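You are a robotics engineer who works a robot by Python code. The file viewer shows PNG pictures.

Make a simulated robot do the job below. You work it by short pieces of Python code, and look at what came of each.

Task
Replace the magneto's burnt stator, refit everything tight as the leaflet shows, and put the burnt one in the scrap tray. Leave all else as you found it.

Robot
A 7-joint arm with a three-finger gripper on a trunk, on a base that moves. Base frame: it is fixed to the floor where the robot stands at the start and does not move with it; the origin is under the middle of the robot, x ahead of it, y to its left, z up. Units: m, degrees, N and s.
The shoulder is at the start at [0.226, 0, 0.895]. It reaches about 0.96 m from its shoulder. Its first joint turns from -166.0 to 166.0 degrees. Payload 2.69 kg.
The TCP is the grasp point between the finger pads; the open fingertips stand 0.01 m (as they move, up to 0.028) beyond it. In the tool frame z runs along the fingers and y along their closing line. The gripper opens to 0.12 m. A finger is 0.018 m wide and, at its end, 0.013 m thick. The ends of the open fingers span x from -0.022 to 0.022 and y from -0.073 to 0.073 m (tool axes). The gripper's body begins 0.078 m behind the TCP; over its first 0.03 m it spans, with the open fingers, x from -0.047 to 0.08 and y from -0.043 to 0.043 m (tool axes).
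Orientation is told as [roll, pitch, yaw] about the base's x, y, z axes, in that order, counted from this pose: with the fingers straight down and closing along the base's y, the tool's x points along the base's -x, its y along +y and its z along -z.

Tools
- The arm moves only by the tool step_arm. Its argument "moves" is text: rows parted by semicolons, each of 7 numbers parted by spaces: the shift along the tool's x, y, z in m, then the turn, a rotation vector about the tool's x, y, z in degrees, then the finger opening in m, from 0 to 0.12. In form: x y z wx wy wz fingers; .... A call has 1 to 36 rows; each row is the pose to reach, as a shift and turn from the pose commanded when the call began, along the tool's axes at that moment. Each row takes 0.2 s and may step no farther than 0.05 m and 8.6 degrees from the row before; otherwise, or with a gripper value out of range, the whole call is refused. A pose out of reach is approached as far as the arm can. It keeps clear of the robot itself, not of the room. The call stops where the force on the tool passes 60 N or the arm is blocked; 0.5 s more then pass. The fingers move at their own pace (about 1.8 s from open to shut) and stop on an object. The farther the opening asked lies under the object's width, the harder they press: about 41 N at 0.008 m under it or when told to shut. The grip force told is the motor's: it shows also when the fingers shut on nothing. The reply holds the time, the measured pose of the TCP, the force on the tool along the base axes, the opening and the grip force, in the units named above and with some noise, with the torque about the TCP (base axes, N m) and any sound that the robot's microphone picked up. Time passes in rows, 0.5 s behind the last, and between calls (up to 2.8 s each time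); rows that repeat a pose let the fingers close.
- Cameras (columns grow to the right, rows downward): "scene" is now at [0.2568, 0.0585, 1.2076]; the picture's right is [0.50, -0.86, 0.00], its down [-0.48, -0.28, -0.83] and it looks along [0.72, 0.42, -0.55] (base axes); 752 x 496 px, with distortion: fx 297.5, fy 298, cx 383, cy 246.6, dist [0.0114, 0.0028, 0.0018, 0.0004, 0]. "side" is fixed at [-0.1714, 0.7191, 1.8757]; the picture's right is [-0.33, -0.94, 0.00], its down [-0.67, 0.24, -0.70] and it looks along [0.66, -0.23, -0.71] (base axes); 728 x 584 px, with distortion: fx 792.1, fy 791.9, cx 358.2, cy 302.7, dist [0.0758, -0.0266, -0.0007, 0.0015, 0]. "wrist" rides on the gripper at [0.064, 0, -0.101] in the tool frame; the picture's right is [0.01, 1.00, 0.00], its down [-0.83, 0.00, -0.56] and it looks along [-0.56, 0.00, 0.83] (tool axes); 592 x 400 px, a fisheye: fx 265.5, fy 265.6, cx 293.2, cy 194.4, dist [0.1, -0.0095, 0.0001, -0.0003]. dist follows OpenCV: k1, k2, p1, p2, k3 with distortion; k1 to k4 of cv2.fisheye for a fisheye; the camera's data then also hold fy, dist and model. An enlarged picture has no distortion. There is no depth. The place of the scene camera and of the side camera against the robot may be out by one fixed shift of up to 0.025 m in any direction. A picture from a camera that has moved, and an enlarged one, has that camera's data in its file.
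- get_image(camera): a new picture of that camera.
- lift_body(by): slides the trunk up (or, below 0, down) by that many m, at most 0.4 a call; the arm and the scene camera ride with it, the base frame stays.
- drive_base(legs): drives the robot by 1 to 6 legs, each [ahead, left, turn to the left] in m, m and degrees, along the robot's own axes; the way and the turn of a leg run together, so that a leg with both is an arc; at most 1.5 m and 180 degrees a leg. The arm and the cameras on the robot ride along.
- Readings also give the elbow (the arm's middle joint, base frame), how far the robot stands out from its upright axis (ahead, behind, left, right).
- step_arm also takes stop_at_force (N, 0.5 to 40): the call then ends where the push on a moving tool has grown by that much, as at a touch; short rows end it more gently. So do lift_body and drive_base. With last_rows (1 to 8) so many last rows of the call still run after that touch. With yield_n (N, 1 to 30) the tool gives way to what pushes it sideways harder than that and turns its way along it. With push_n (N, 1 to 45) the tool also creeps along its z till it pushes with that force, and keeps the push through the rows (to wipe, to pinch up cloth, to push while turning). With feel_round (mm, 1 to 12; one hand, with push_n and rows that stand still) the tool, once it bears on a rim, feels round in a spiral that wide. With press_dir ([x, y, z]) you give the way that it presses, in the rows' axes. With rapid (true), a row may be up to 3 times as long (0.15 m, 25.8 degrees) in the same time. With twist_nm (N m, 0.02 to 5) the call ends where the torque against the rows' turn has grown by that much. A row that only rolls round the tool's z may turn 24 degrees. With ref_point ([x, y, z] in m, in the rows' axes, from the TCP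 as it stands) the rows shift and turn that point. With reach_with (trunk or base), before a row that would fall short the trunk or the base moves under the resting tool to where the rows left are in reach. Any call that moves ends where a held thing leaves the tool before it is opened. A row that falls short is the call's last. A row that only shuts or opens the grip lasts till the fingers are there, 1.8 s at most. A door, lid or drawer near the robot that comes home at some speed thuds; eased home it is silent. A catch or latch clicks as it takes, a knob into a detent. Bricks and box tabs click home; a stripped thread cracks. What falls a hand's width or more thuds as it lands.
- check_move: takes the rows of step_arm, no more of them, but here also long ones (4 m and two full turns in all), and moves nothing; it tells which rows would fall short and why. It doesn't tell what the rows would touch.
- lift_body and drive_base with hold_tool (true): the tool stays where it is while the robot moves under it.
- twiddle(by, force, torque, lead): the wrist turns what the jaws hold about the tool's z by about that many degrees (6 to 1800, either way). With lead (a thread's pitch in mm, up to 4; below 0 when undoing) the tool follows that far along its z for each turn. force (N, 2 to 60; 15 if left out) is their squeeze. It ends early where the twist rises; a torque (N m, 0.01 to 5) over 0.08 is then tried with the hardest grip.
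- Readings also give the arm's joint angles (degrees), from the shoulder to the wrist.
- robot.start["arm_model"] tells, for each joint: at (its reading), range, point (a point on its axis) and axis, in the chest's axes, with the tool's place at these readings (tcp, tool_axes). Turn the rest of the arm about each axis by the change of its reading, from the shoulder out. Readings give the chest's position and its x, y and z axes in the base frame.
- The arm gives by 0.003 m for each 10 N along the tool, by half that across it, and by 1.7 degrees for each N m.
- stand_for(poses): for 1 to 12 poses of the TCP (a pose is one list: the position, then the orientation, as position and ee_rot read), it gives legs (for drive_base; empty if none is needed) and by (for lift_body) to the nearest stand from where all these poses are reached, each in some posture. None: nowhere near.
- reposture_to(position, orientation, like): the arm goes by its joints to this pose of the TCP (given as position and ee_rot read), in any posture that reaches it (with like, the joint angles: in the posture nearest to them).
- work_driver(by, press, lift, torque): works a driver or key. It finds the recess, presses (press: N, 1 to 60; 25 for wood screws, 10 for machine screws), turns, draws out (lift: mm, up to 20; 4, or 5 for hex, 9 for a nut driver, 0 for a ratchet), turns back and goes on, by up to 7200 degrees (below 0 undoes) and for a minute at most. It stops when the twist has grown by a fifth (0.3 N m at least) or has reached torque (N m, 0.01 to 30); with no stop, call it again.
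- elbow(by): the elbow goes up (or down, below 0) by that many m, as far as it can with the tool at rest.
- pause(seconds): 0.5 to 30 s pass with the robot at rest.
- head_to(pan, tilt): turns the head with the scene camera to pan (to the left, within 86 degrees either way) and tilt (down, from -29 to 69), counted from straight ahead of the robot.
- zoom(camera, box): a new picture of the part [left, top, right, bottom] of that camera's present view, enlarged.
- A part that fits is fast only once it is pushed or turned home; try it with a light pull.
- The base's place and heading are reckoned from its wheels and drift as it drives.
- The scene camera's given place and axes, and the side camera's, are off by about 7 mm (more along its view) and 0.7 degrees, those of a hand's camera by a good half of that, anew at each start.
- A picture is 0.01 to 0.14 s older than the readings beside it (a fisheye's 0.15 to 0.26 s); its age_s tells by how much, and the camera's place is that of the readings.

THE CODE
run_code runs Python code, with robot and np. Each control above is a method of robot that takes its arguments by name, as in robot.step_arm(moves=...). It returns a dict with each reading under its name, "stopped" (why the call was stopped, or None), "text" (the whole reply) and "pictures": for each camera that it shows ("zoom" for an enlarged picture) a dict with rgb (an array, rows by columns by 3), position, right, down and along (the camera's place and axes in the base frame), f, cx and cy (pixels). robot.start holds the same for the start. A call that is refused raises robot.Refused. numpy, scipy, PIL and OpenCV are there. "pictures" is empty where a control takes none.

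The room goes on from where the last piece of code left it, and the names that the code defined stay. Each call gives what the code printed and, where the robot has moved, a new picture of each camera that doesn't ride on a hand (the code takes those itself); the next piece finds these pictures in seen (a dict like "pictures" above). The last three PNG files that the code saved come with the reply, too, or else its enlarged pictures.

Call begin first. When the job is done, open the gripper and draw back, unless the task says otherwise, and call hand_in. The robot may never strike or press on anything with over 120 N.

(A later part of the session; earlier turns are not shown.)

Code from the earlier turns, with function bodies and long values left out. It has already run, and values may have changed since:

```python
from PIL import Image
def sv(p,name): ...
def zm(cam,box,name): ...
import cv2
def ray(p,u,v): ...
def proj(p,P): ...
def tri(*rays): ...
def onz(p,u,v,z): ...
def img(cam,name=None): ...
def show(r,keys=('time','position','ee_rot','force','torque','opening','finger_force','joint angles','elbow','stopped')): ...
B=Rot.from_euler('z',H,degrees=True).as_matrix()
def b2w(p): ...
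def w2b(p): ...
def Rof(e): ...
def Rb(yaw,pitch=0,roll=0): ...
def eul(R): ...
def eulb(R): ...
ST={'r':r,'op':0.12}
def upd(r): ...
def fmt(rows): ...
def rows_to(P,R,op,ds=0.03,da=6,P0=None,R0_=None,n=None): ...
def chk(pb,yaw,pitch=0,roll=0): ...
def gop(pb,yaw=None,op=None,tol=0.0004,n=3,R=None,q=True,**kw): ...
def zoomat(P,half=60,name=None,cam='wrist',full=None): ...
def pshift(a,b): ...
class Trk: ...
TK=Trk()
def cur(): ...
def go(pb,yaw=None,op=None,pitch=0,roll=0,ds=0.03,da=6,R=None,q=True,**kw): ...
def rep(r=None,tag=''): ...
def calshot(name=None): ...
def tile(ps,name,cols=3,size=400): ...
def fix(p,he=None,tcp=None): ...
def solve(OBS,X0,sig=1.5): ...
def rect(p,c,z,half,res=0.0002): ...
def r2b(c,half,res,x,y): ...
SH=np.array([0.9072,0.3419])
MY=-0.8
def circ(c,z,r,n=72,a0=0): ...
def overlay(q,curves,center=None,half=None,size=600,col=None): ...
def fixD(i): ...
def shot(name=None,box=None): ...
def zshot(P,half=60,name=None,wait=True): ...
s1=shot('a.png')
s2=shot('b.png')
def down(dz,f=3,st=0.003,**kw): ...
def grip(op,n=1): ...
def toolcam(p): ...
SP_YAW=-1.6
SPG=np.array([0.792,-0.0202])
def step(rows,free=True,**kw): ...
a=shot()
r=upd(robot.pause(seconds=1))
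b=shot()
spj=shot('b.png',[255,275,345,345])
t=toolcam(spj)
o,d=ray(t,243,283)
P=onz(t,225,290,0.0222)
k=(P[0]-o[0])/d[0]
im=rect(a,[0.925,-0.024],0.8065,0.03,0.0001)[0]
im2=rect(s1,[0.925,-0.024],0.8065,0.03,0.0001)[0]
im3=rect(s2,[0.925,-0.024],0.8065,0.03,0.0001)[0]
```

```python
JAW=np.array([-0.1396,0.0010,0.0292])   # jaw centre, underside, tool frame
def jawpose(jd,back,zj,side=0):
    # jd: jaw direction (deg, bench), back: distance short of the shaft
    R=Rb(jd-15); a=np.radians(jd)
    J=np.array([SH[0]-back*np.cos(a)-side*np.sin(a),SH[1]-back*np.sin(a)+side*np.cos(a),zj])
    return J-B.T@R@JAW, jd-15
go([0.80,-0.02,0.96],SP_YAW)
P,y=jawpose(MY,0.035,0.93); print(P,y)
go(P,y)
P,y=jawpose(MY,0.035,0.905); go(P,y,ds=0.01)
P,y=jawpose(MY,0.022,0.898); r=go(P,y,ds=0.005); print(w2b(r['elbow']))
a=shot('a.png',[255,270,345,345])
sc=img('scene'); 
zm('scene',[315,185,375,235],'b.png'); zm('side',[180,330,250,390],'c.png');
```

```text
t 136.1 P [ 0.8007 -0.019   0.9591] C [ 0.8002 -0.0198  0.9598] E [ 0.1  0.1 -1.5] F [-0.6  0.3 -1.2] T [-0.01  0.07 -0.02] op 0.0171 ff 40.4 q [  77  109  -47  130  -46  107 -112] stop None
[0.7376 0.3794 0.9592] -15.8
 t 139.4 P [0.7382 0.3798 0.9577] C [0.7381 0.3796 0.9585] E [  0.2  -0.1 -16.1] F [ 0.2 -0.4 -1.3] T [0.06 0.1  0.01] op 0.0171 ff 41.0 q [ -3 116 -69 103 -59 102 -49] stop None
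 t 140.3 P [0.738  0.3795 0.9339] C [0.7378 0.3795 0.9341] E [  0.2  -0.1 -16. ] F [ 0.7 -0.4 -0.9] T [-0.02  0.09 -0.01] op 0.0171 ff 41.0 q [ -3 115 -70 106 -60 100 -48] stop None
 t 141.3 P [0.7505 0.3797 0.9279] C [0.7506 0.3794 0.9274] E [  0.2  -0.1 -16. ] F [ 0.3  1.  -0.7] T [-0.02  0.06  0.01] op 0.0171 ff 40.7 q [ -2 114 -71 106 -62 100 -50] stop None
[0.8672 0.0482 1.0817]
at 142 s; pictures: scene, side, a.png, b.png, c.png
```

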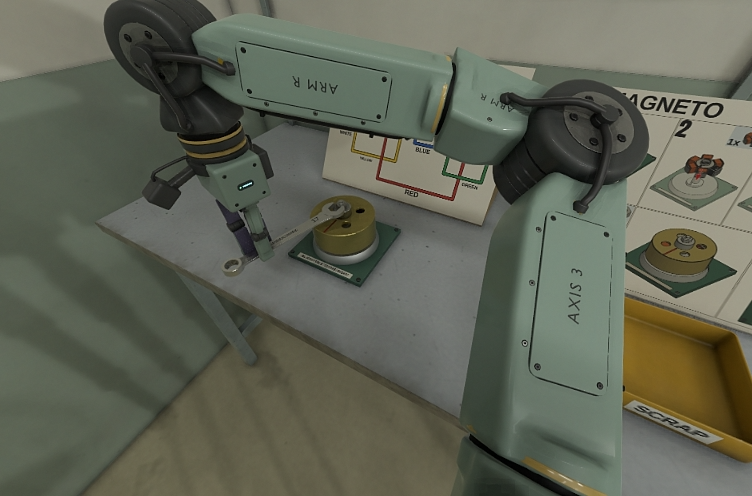

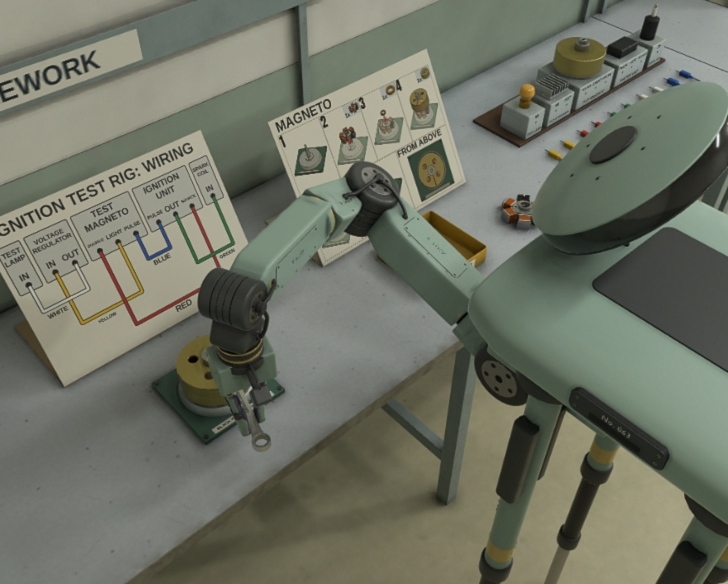

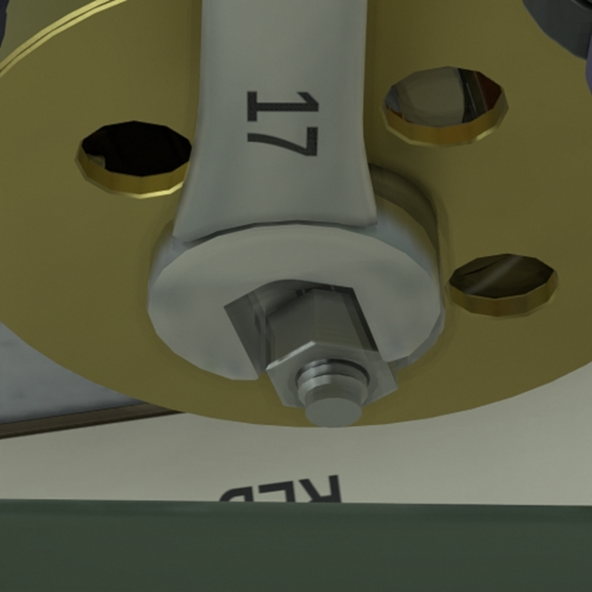

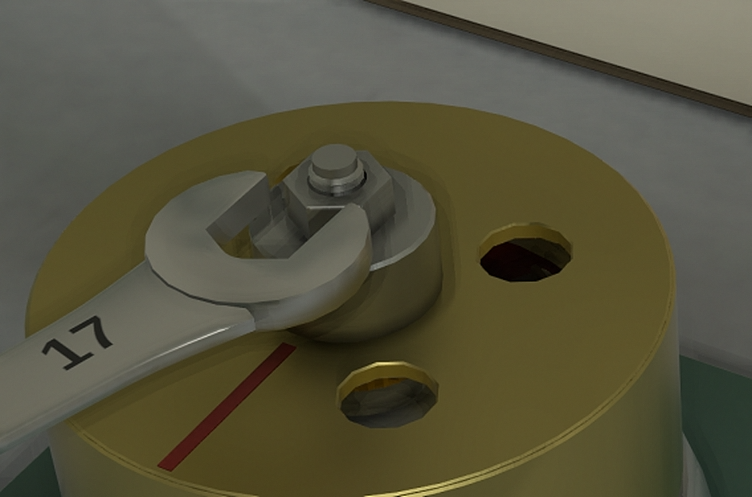

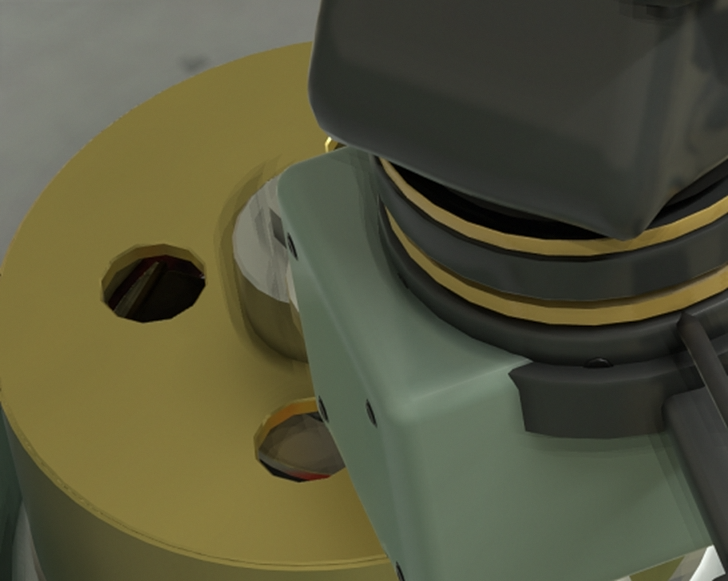

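```python
cv_=[circ(SH,0.8932,0.0098,6,MY),circ(SH,0.9013,0.0098,6,MY),circ(SH,0.9063,0.004),circ(SH,0.8777,0.0587)]
Image.fromarray(overlay(a,cv_,[*SH,0.9],200,900)).save('a.png')
for z in (0.904,0.9063,0.909): print(w2b(onz(a,333,412,z)))
```

```text
[0.9115 0.3403 0.904 ]
[0.9072 0.3413 0.9063]
[0.9022 0.3425 0.909 ]
at 142 s; pictures: a.png
```

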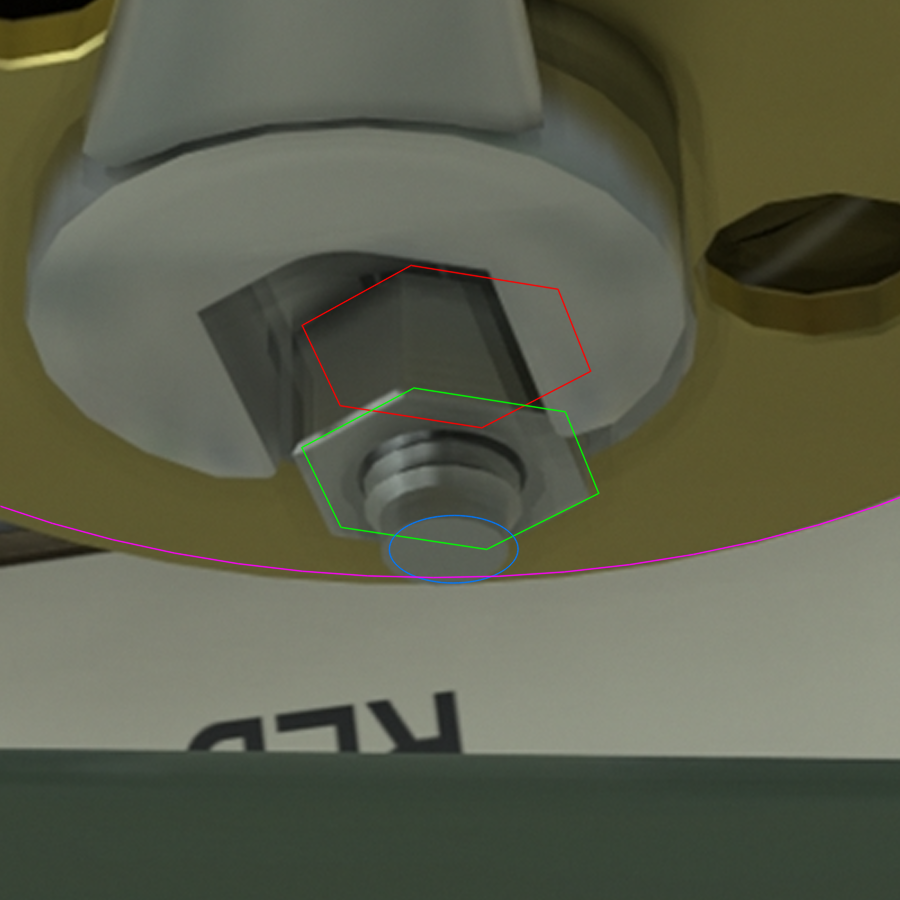

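```python
def ft(n=3):
    F=[];T=[]
    for i in range(n):
        r=upd(robot.pause(seconds=0.5)); F.append(w2b(r['mean force'])); T.append(w2b(r['torque']))
    return np.mean(F,0),np.mean(T,0)
F0,T0=ft(4); print(F0,T0)
for zj in (0.896,0.895,0.8942,0.8935,0.8928,0.8921):
    P,y=jawpose(MY,0.021,zj,-0.0005); r=go(P,y,ds=0.005,q=False)
    F,T=ft(3); print(zj,F-F0,T-T0)
    if T[1]-T0[1]<-0.07: break
a=shot('a.png',[255,270,345,345]); zm('scene',[315,185,375,235],'b.png');
```

```text
[-0.0338  0.2082 -1.305 ] [0.0145 0.0751 0.0075]
0.896 [-0.0464 -0.5283 -0.0417] [-0.0036 -0.0219 -0.0042]
0.895 [ 0.2007 -0.1611 -0.015 ] [-0.0061 -0.0281 -0.0042]
0.8942 [-0.0497 -0.2893  0.095 ] [-0.0042 -0.0325 -0.0208]
0.8935 [ 0.186  -0.2235 -0.045 ] [ 0.0368 -0.0024  0.0025]
0.8928 [ 0.0474 -0.3866  1.6083] [-0.053  -0.2754 -0.0408]
at 154 s; pictures: scene, side, a.png, b.png
```

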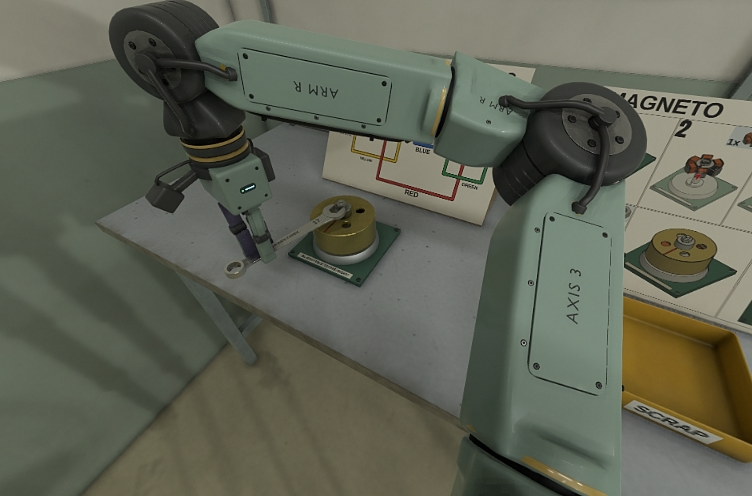

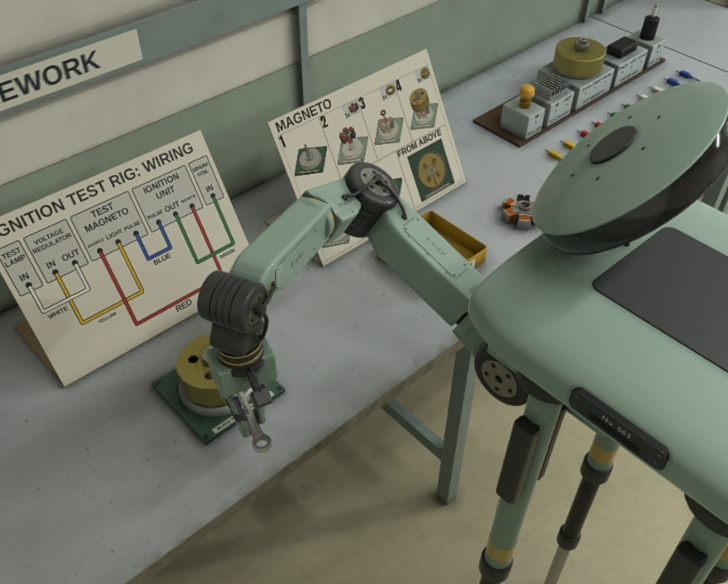

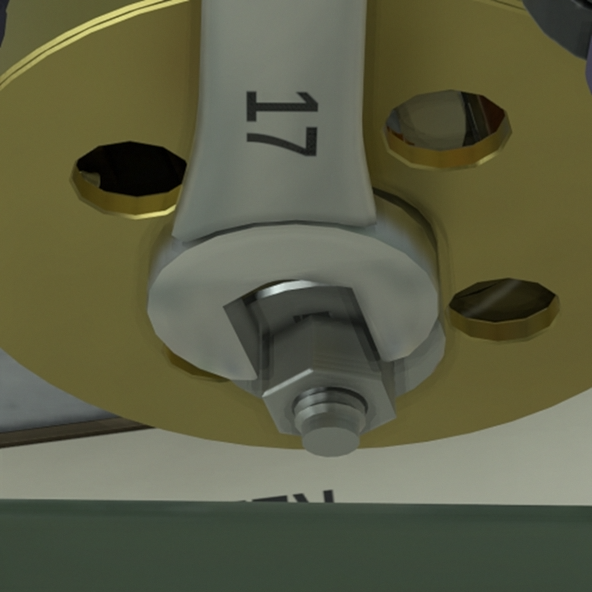

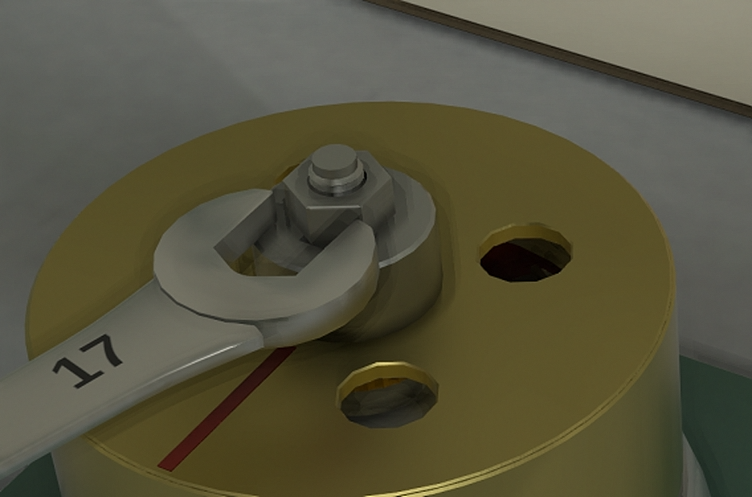

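```python
ZJ=0.8945
P,y=jawpose(MY,0.021,ZJ,-0.0003); r=go(P,y,ds=0.005)
P,y=jawpose(MY,0.010,ZJ,-0.0003); r=go(P,y,ds=0.001,stop_at_force=4); print(ft(2))
if not r['stopped']:
    P,y=jawpose(MY,0.0,ZJ,-0.0003); r=go(P,y,ds=0.001,stop_at_force=4); print(ft(2))
a=shot('a.png',[255,270,345,345]); zm('scene',[315,185,375,235],'b.png');
```

```text
t 155.0 P [0.7519 0.3777 0.9237] C [0.7516 0.3788 0.9237] E [ -0.1   0.3 -15.4] F [ 0.6  0.4 -1.8] T [0.02 0.07 0.04] op 0.0171 ff 40.9 q [ -2 113 -71 106 -62 100 -50] stop None
 t 157.7 P [0.7628 0.3782 0.9244] C [0.7626 0.3787 0.9238] E [ -0.2   0.3 -15.8] F [ 0.3 -1.6 -0.8] T [-0.05  0.05 -0.21] op 0.0171 ff 40.6 q [ -2 113 -72 105 -62 100 -52] stop None
(array([-0.1777, -1.5206, -1.055 ]), array([-0.0209,  0.0679, -0.195 ]))
 t 161.4 P [0.7701 0.3775 0.9237] C [0.7701 0.3775 0.9237] E [ -0.2   0.3 -15.6] F [-1.7 -0.2 -0.9] T [-0.04  0.02 -0.15] op 0.0171 ff 40.7 q [ -1 113 -72 104 -63 101 -53] stop stopped in row 10: the force on the tool changed by as much as was asked; the commanded pose now lies on the row's line, as far along as the tool got
    ["stopped in row 10: the force on the tool changed by as much as was asked; the commanded pose now lies on the row's line, as far along as the tool got"]
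(array([-1.1154, -0.5763, -0.98  ]), array([ 0.018 ,  0.0574, -0.115 ]))
at 163 s; pictures: scene, side, a.png, b.png
```

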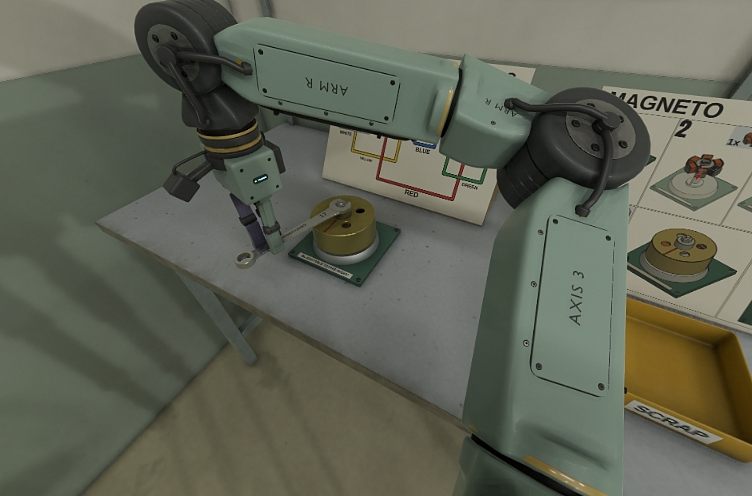

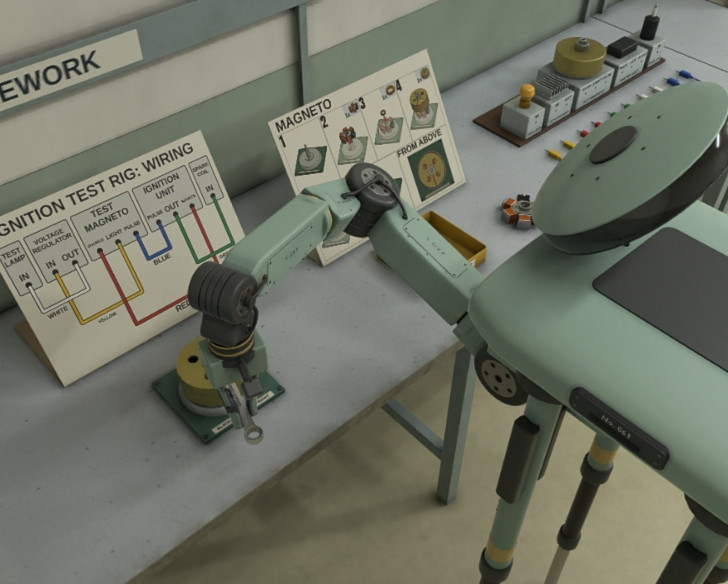

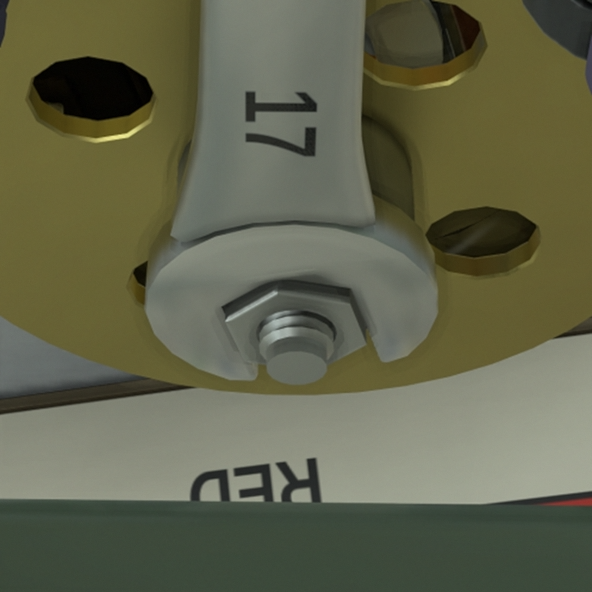

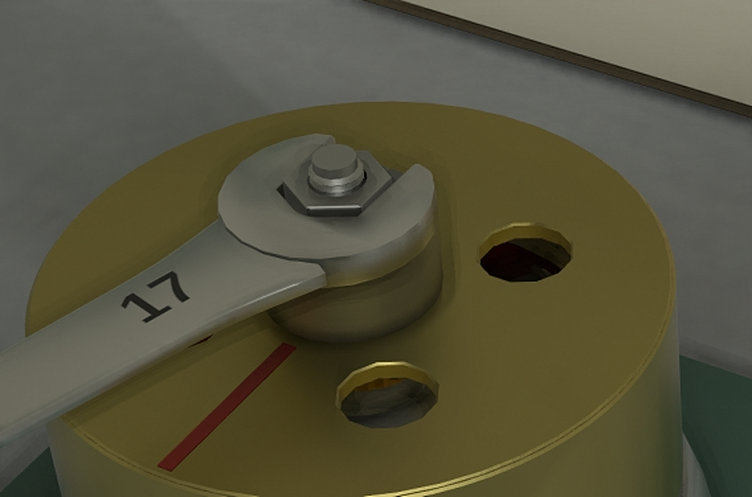

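```python
NUTREF=[-0.1408,0.0008,0.025]
def nuttorque(r):
    F=w2b(r.get('mean force',r['force'])); T=w2b(r['torque']); d=w2b(r['position'])[:2]-SH
    return T[2]+d[0]*F[1]-d[1]*F[0]
def swing(deg,per=0.5,**kw):
    n=max(1,int(np.ceil(abs(deg)/per)))
    rows=[[0,0,0,0,0,-deg*i/n,0.0] for i in range(1,n+1)]
    return step(rows,free=False,ref_point=NUTREF,**kw)
tot=0
for i in range(12):
    r=swing(1.0); tot+=1; r=upd(robot.pause(seconds=0.5))
    tq=nuttorque(r); print(tot,'yaw',np.round(eulb(Rof(r['ee_rot'])),1),'F',np.round(w2b(r['mean force']),1),'T',np.round(w2b(r['torque']),2),'nut',round(tq,2),'op',r['opening'],r['stopped'],[l for l in r['text'].split('\n') if 'sound' in l])
    if abs(tq)>3.5 or r['stopped']: break
a=shot('a.png',[255,270,345,345]); zm('scene',[315,185,375,235],'b.png');
```

```text
1 yaw [ -0.    0.4 -14.7] F [-0.8 -0.9 -1.6] T [-0.03  0.09 -0.19] nut -0.04 op 0.0171 None []
2 yaw [ -0.1  -0.1 -13.9] F [-0.7 -1.2 -1.9] T [-0.    0.13 -0.19] nut -0.0 op 0.0171 None []
3 yaw [  0.    0.1 -13. ] F [ 0.1 -1.  -1.8] T [-0.07  0.16 -0.24] nut -0.11 op 0.0171 None []
4 yaw [  0.5   0.  -12.4] F [ 1.5  6.8 -0.6] T [-0.01  0.06 -0.6 ] nut -1.57 op 0.0171 None []
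5 yaw [  0.6  -0.1 -11.8] F [ 0.9  8.1 -1. ] T [ 0.21 -0.11 -0.65] nut -1.78 op 0.0171 None []
6 yaw [  0.6   0.1 -10.9] F [ 2.   9.2 -1.2] T [ 0.24 -0.08 -0.66] nut -1.99 op 0.0171 None []
7 yaw [ 0.7 -0.1 -9.5] F [ 0.7  9.1 -1.5] T [ 0.17  0.07 -0.63] nut -1.91 op 0.0171 None []
8 yaw [ 0.6  0.  -8.7] F [ 0.7  8.7 -3.2] T [ 0.33  0.02 -0.69] nut -1.93 op 0.0171 None []
9 yaw [ 0.8  0.1 -7.5] F [ 0.6  9.2 -1.4] T [ 0.24 -0.05 -0.64] nut -1.92 op 0.0171 None []
10 yaw [ 0.8 -0.1 -6.8] F [0.4 9.5 0. ] T [ 0.18  0.05 -0.66] nut -1.99 op 0.0171 None []
11 yaw [ 0.5  0.1 -5.8] F [-1.   9.3 -3.1] T [ 0.23 -0.08 -0.66] nut -1.95 op 0.0171 None []
12 yaw [ 0.6  0.1 -4.7] F [ 0.6  8.8 -2.2] T [ 0.21 -0.07 -0.62] nut -1.86 op 0.0171 None []
at 178 s; pictures: scene, side, a.png, b.png
```

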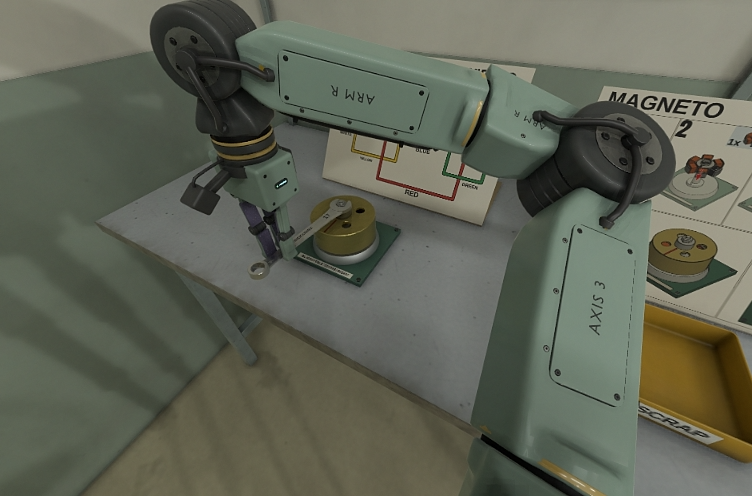

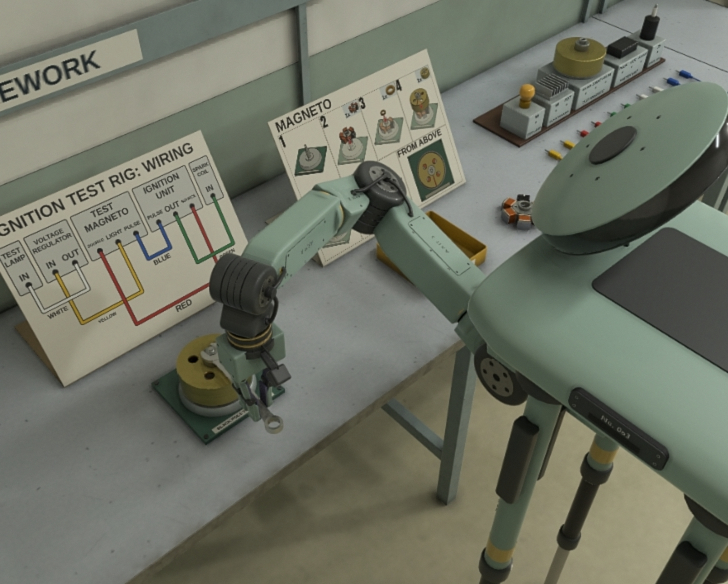

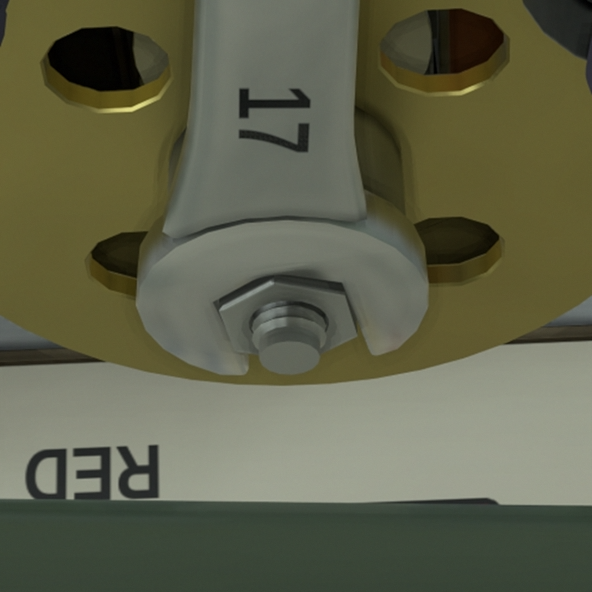

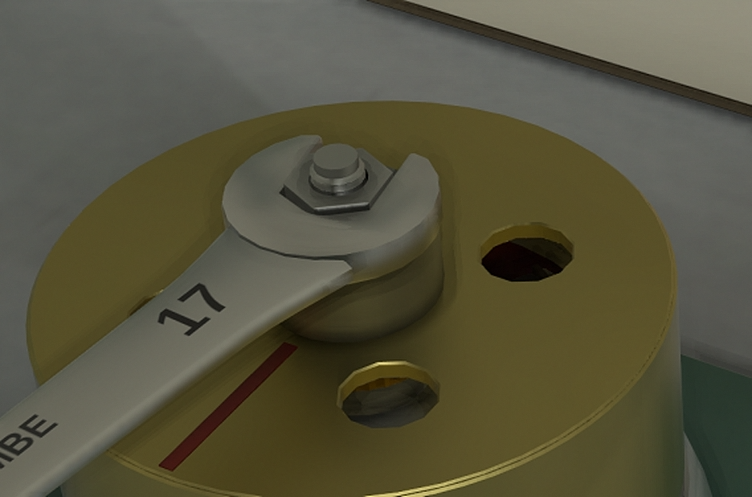

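```python
LOG=[]
for i in range(11):
    r=swing(5.0,1.0); tot+=5; r=upd(robot.pause(seconds=0.5))
    tq=nuttorque(r); LOG.append((tot,tq)); print(tot,'yaw',np.round(eulb(Rof(r['ee_rot'])),1),'F',np.round(w2b(r['mean force']),1),'T',np.round(w2b(r['torque']),2),'nut',round(tq,2),'op',r['opening'],r['stopped'],[l for l in r['text'].split('\n') if 'sound' in l])
    if abs(tq)>3.5 or r['stopped'] or np.linalg.norm(r['mean force'])>20: break
rep()
a=shot('a.png',[255,270,345,345]); zm('scene',[315,185,375,235],'b.png');zm('side',[180,330,250,390],'c.png');
```

```text
17 yaw [0.7 0.  0.5] F [-0.5  6.2 -1.2] T [ 0.17  0.08 -0.45] nut -1.32 op 0.0171 None []
22 yaw [0.6 0.1 6. ] F [-1.4  3.1 -1.1] T [ 0.19  0.1  -0.39] nut -0.84 op 0.0171 None []
27 yaw [ 0.4  0.  10.9] F [ 1.5  1.4 -0.4] T [ 0.19  0.07 -0.19] nut -0.34 op 0.0171 None []
32 yaw [ 0.1  0.1 16.1] F [ 0.5 -1.7 -0.3] T [-0.04  0.03 -0.2 ] nut 0.05 op 0.0171 None []
37 yaw [ 0.2 -0.3 21.3] F [ 0.5 -0.3 -0.8] T [-0.01 -0.04 -0.11] nut -0.04 op 0.0171 None []
42 yaw [ 0.2 -0.1 26.1] F [ 1.2 -1.1 -0.2] T [ 0.05 -0.04 -0.2 ] nut 0.01 op 0.0171 None []
47 yaw [ 0.2  0.  31.4] F [ 0.7 -0.8 -0.8] T [-0.01  0.01 -0.19] nut -0.04 op 0.0171 None []
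52 yaw [ 0.1 -0.1 36.1] F [ 0.7 -1.4 -1.3] T [-0.02 -0.02 -0.18] nut 0.04 op 0.0171 None []
57 yaw [ 0.  -0.1 41.2] F [ 0.8 -0.7 -1. ] T [-0.04 -0.   -0.21] nut -0.05 op 0.0171 None []
62 yaw [ 0.   0.  46.3] F [ 2.  -0.4 -1.1] T [-0.05  0.03 -0.2 ] nut 0.04 op 0.0171 None []
67 yaw [ 0.1 -0.3 50.8] F [ 0.8 -1.3 -0.6] T [ 0.03 -0.06 -0.23] nut -0.03 op 0.0171 None []
 t 198.5 P [0.8194 0.2304 0.923 ] C [0.8187 0.2299 0.9237] E [ 0.1 -0.3 50.8] F [ 1.5 -1.3 -1.4] T [ 0.03 -0.06 -0.23] op 0.0171 ff 40.8 q [  24  107  -61  119  -61  105 -128] stop None
    ['mean force: [1.24, -0.86, -0.56]']
at 199 s; pictures: scene, side, a.png, b.png, c.png
```

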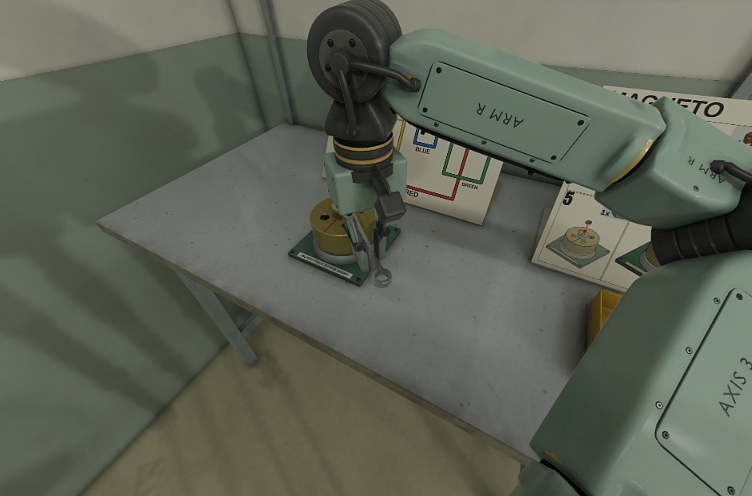

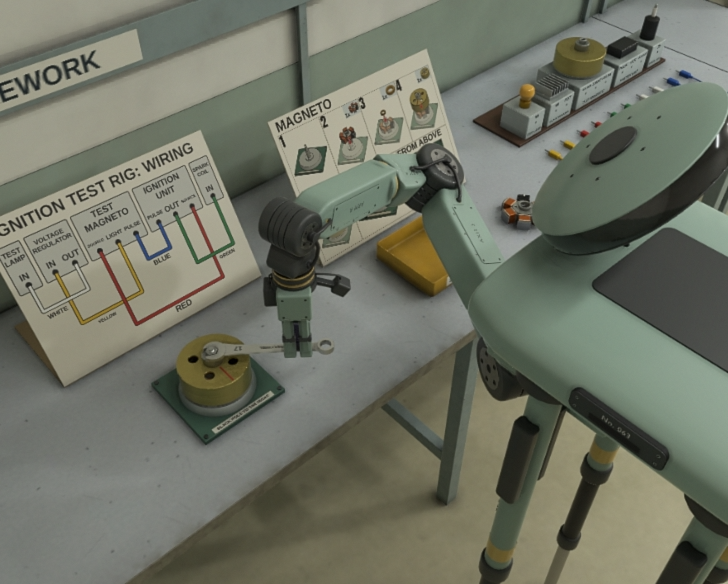

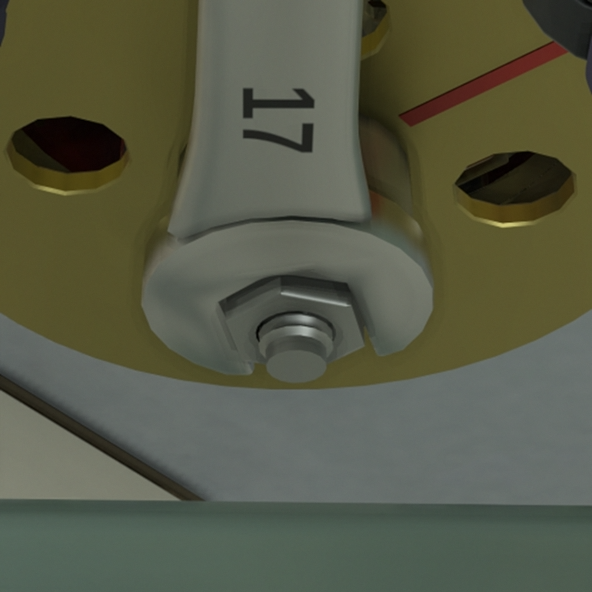

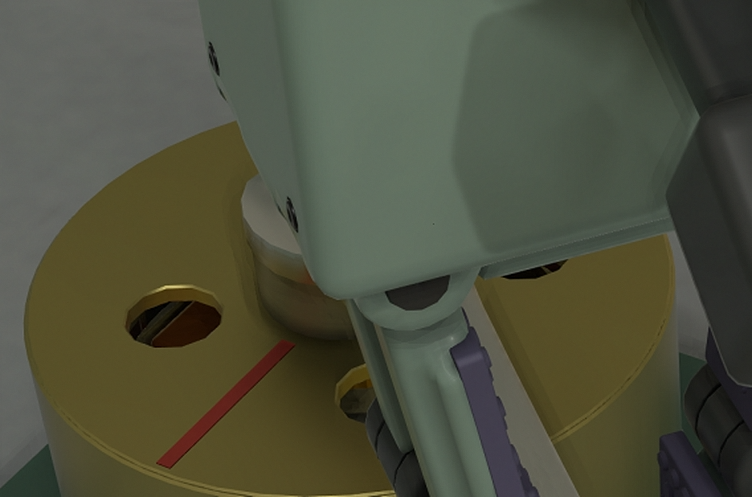

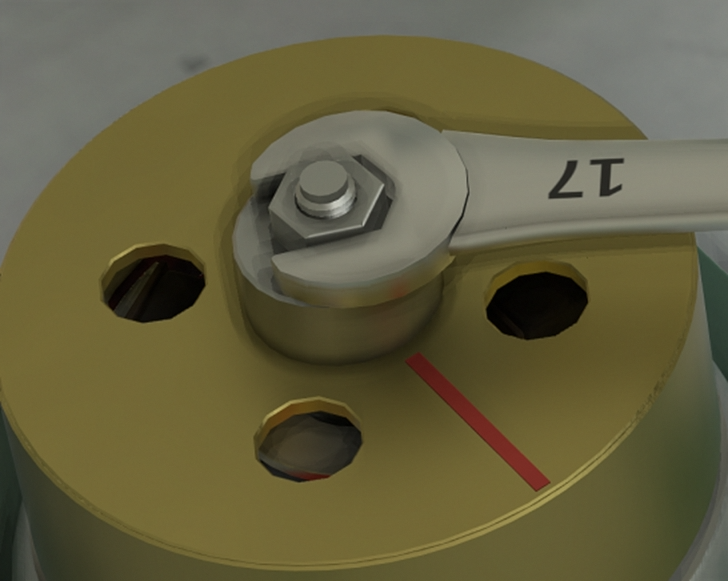

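```python
p,R=cur(); yaw=eulb(R)[2]; a_=np.radians(yaw+15); pb=w2b(p)
r=go(pb+[-0.026*np.cos(a_),-0.026*np.sin(a_),0.0005],ds=0.002,stop_at_force=6)
if not r['stopped']:
    pb=w2b(cur()[0]); go(pb+[0,0,0.03])
    go([SPG[0]+0.005,SPG[1]+0.03,0.94],SP_YAW)
    go([SPG[0],SPG[1],0.86],SP_YAW)
    go([SPG[0],SPG[1],0.836],SP_YAW,ds=0.008)
    r=go([SPG[0],SPG[1],0.8287],SP_YAW,ds=0.001,stop_at_force=3)
    print(ft(2))
a=shot('a.png')
```

```text
t 202.2 P [0.8082 0.207  0.9238] C [0.8083 0.2066 0.9238] E [ 0.2 -0.1 51.4] F [ 0.6  1.3 -1. ] T [-0.07  0.02 -0.02] op 0.0171 ff 41.1 q [  29  107  -59  122  -58  104 -129] stop None
 t 202.9 P [0.8091 0.2067 0.9538] C [0.8086 0.2066 0.9538] E [ 0.2  0.  51.4] F [-0.1  0.  -0.2] T [-0.06  0.06  0.  ] op 0.0171 ff 41.2 q [  28  110  -57  119  -55  106 -130] stop None
 t 205.2 P [0.7971 0.0099 0.9402] C [0.797  0.0099 0.9401] E [-0.1 -0.3 -1.8] F [ 0.6  0.3 -0.4] T [0.03 0.06 0.05] op 0.0171 ff 40.9 q [  71  106  -48  133  -48  106 -104] stop None
 t 206.2 P [ 0.7924 -0.021   0.8591] C [ 0.7922 -0.0204  0.8597] E [-0.1 -0.2 -1.7] F [-0.5  0.2 -0.7] T [ 0.01  0.11 -0.01] op 0.0165 ff 41.4 q [  81  104  -58  142  -56   97 -111] stop None
 t 207.4 P [ 0.7911 -0.0211  0.8365] C [ 0.7918 -0.0204  0.8361] E [ 0.  -0.2 -1.7] F [-0.5 -0.7 -0.5] T [ 0.02  0.11 -0.02] op 0.0165 ff 40.5 q [  81  103  -62  145  -60   95 -111] stop None
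 t 209.3 P [ 0.7923 -0.02    0.8289] C [ 0.7921 -0.0202  0.8287] E [ 0.  -0.2 -1.7] F [-0.1  0.3 -1. ] T [-0.02  0.01  0.  ] op 0.0172 ff 41.1 q [  81  102  -63  145  -61   94 -110] stop None
(array([-0.1209, -0.0317, -0.385 ]), array([-0.0086, -0.0343, -0.03  ]))
at 211 s; pictures: scene, side, a.png
```

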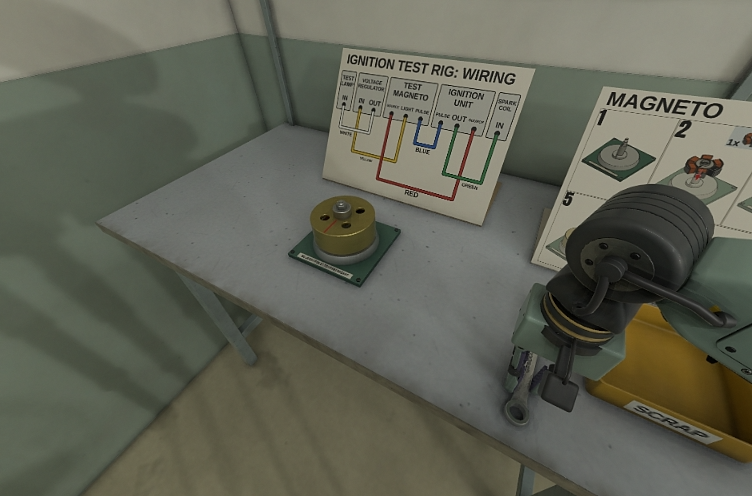

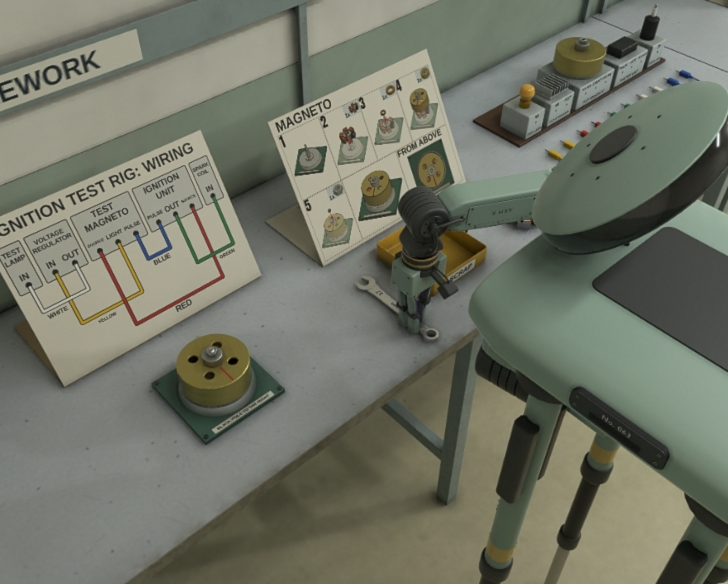

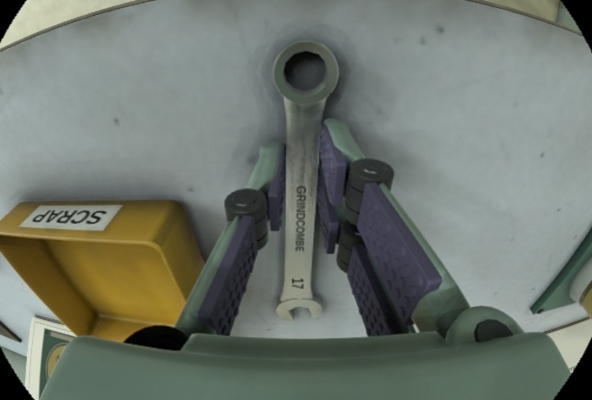

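```python
grip(0.035); ST['w']=0
go([SPG[0],SPG[1],0.88],SP_YAW,ds=0.015)
sp2=shot()
go([0.85,0.12,0.97],0)
go([SH[0],SH[1],0.96],0)
go([SH[0],SH[1],0.94],0)
a=zshot([*SH,0.90],45)
im=rect(a,SH,0.9016,0.02,0.00007)[0]
cv2.drawMarker(im,(im.shape[1]//2,im.shape[0]//2),(255,0,0),0,20,1)
tile([a,im,sp2],'a.png',3,592)
```

```text
t 212.8 P [ 0.7916 -0.0191  0.8807] C [ 0.7919 -0.02    0.8802] E [-0.3  0.1 -1.6] F [-0.2 -0.3 -0.1] T [ 0.02 -0.05 -0.01] op 0.0352 ff 0.0 q [  81  106  -55  140  -53   99 -111] stop None
 t 215.0 P [0.851  0.1204 0.9712] C [0.8503 0.1201 0.9703] E [ 0.1  0.3 -0.1] F [ 0.1 -0.5  0.3] T [0.   0.03 0.  ] op 0.0352 ff 0.0 q [ 49 117 -57 118 -50 102 -98] stop None
 t 217.1 P [0.9081 0.3432 0.9595] C [0.9076 0.3423 0.9597] E [-0.2  0.3 -0.2] F [ 0.   0.5 -0.4] T [-0.02 -0.01  0.  ] op 0.0352 ff 0.0 q [  6 117 -77  88 -63 103 -92] stop None
 t 217.8 P [0.9072 0.3422 0.9389] C [0.9073 0.342  0.9397] E [-0.1  0.1 -0.3] F [-0.8  0.1 -0.8] T [0.   0.03 0.03] op 0.0352 ff 0.1 q [  7 116 -77  91 -64 101 -91] stop None
at 218 s; pictures: scene, side, a.png
```

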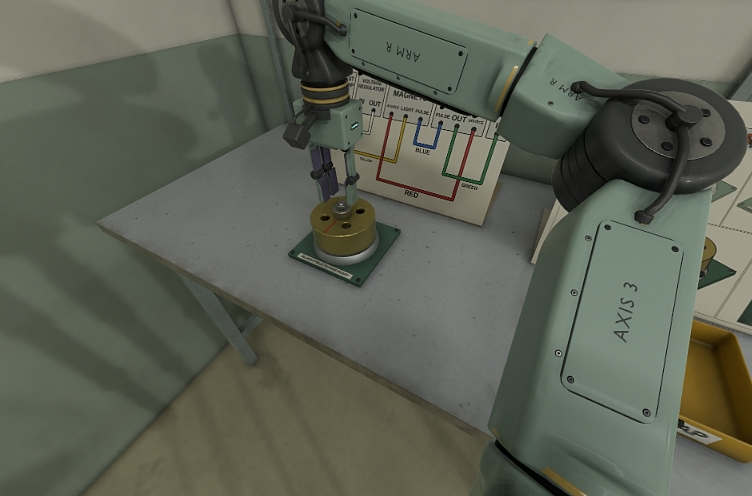

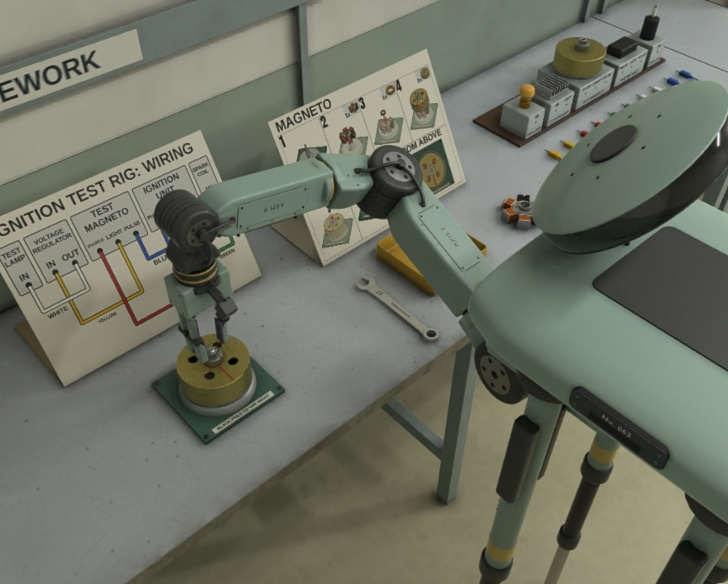

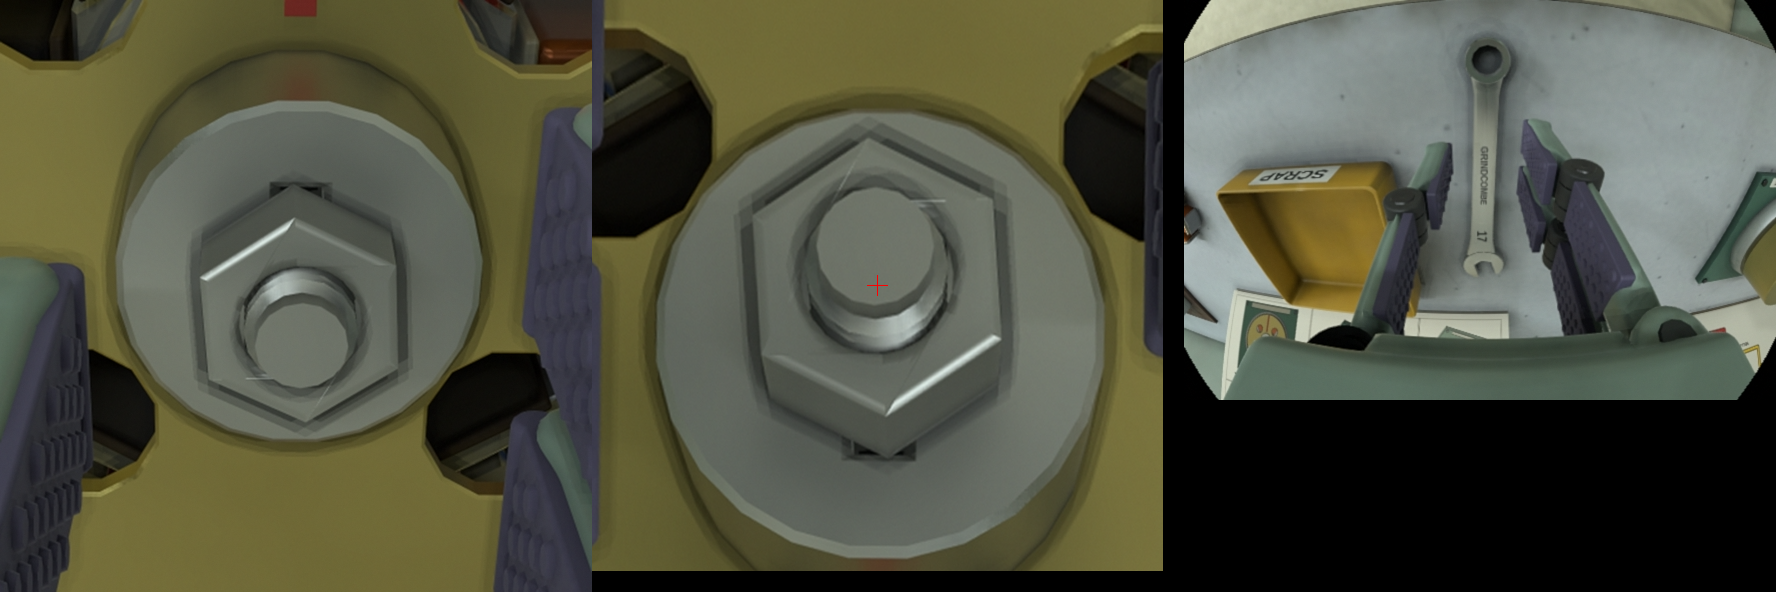

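```python
SH=np.array([0.9074,0.3419])
grip(0.028)
go([SH[0],SH[1],0.94],-116.2)
r=go([SH[0],SH[1],0.9232],-116.2,ds=0.002,stop_at_force=4)
NB=[255,110,350,205]
a=shot(None,NB)
r=grip(0.0145); rep(r); print(ft(2))
b=shot(None,NB)
r=upd(robot.twiddle(by=-360,force=15,lead=-1.25)); TK.reset(r); print(r['text'])
c=shot(None,NB)
tile([a,b,c],'a.png',3,592)
zm('scene',[315,185,375,235],'b.png');zm('side',[180,330,250,390],'c.png');
```

```text
t 223.3 P [0.9074 0.3423 0.9405] C [0.9074 0.342  0.9401] E [  -0.1    0.  -116.1] F [-0.1  0.7  0.1] T [ 0.01 -0.   -0.01] op 0.0282 ff 0.2 q [  7 116 -77  90 -64 101  25] stop None
 t 225.5 P [0.9082 0.343  0.9222] C [0.9075 0.3421 0.923 ] E [  -0.1    0.  -116.1] F [-0.4 -0.1  0.4] T [0.03 0.03 0.01] op 0.0282 ff 0.1 q [  8 115 -78  92 -64 100  25] stop None
 t 226.6 P [0.9083 0.3429 0.9224] C [0.9075 0.3421 0.923 ] E [  -0.1    0.  -116.1] F [-0.2 -0.1  0.4] T [-0.01  0.02  0.02] op 0.0172 ff 10.1 q [  8 115 -78  92 -64 100  25] stop None
    ['mean force: [-0.01, -0.06, -0.11]']
(array([ 1.0037, -0.1342,  0.095 ]), array([-0.0113, -0.0278,  0.01  ]))
time: 249.6
position: [0.7105, 0.6605, 0.9255]
ee_rot: [0.1, 0.1, 85.9]
force: [-0.7, -1.4, 0.6]
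mean force: [0.0, 0.03, 0.02]
torque: [0.01, -0.02, -0.04]
opening: 0.0277
finger_force: 0.0
joint angles: [3.4, 102.4, -66.8, 91.6, -75.8, 112.2, -150.2]
elbow: [0.8252, 0.3504, 1.0148]
trunk travel left (down, up): [-0.502, 0.111]
robot x, y, heading: [0.2969, 0.117, 22.3]
stands out: [0.659, 0.306, 0.392, 0.306]
chest position: [0.4118, 0.1688, 0.9243]
chest axes: [[0.926, 0.3776, 0.0], [-0.3776, 0.926, 0.0], [0.0, 0.0, 1.0]]
head pan, tilt: [27.9, 45.0]
fingers rolled: -360.0
strokes: 3
at 250 s; pictures: scene, side, a.png, b.png, c.png
```

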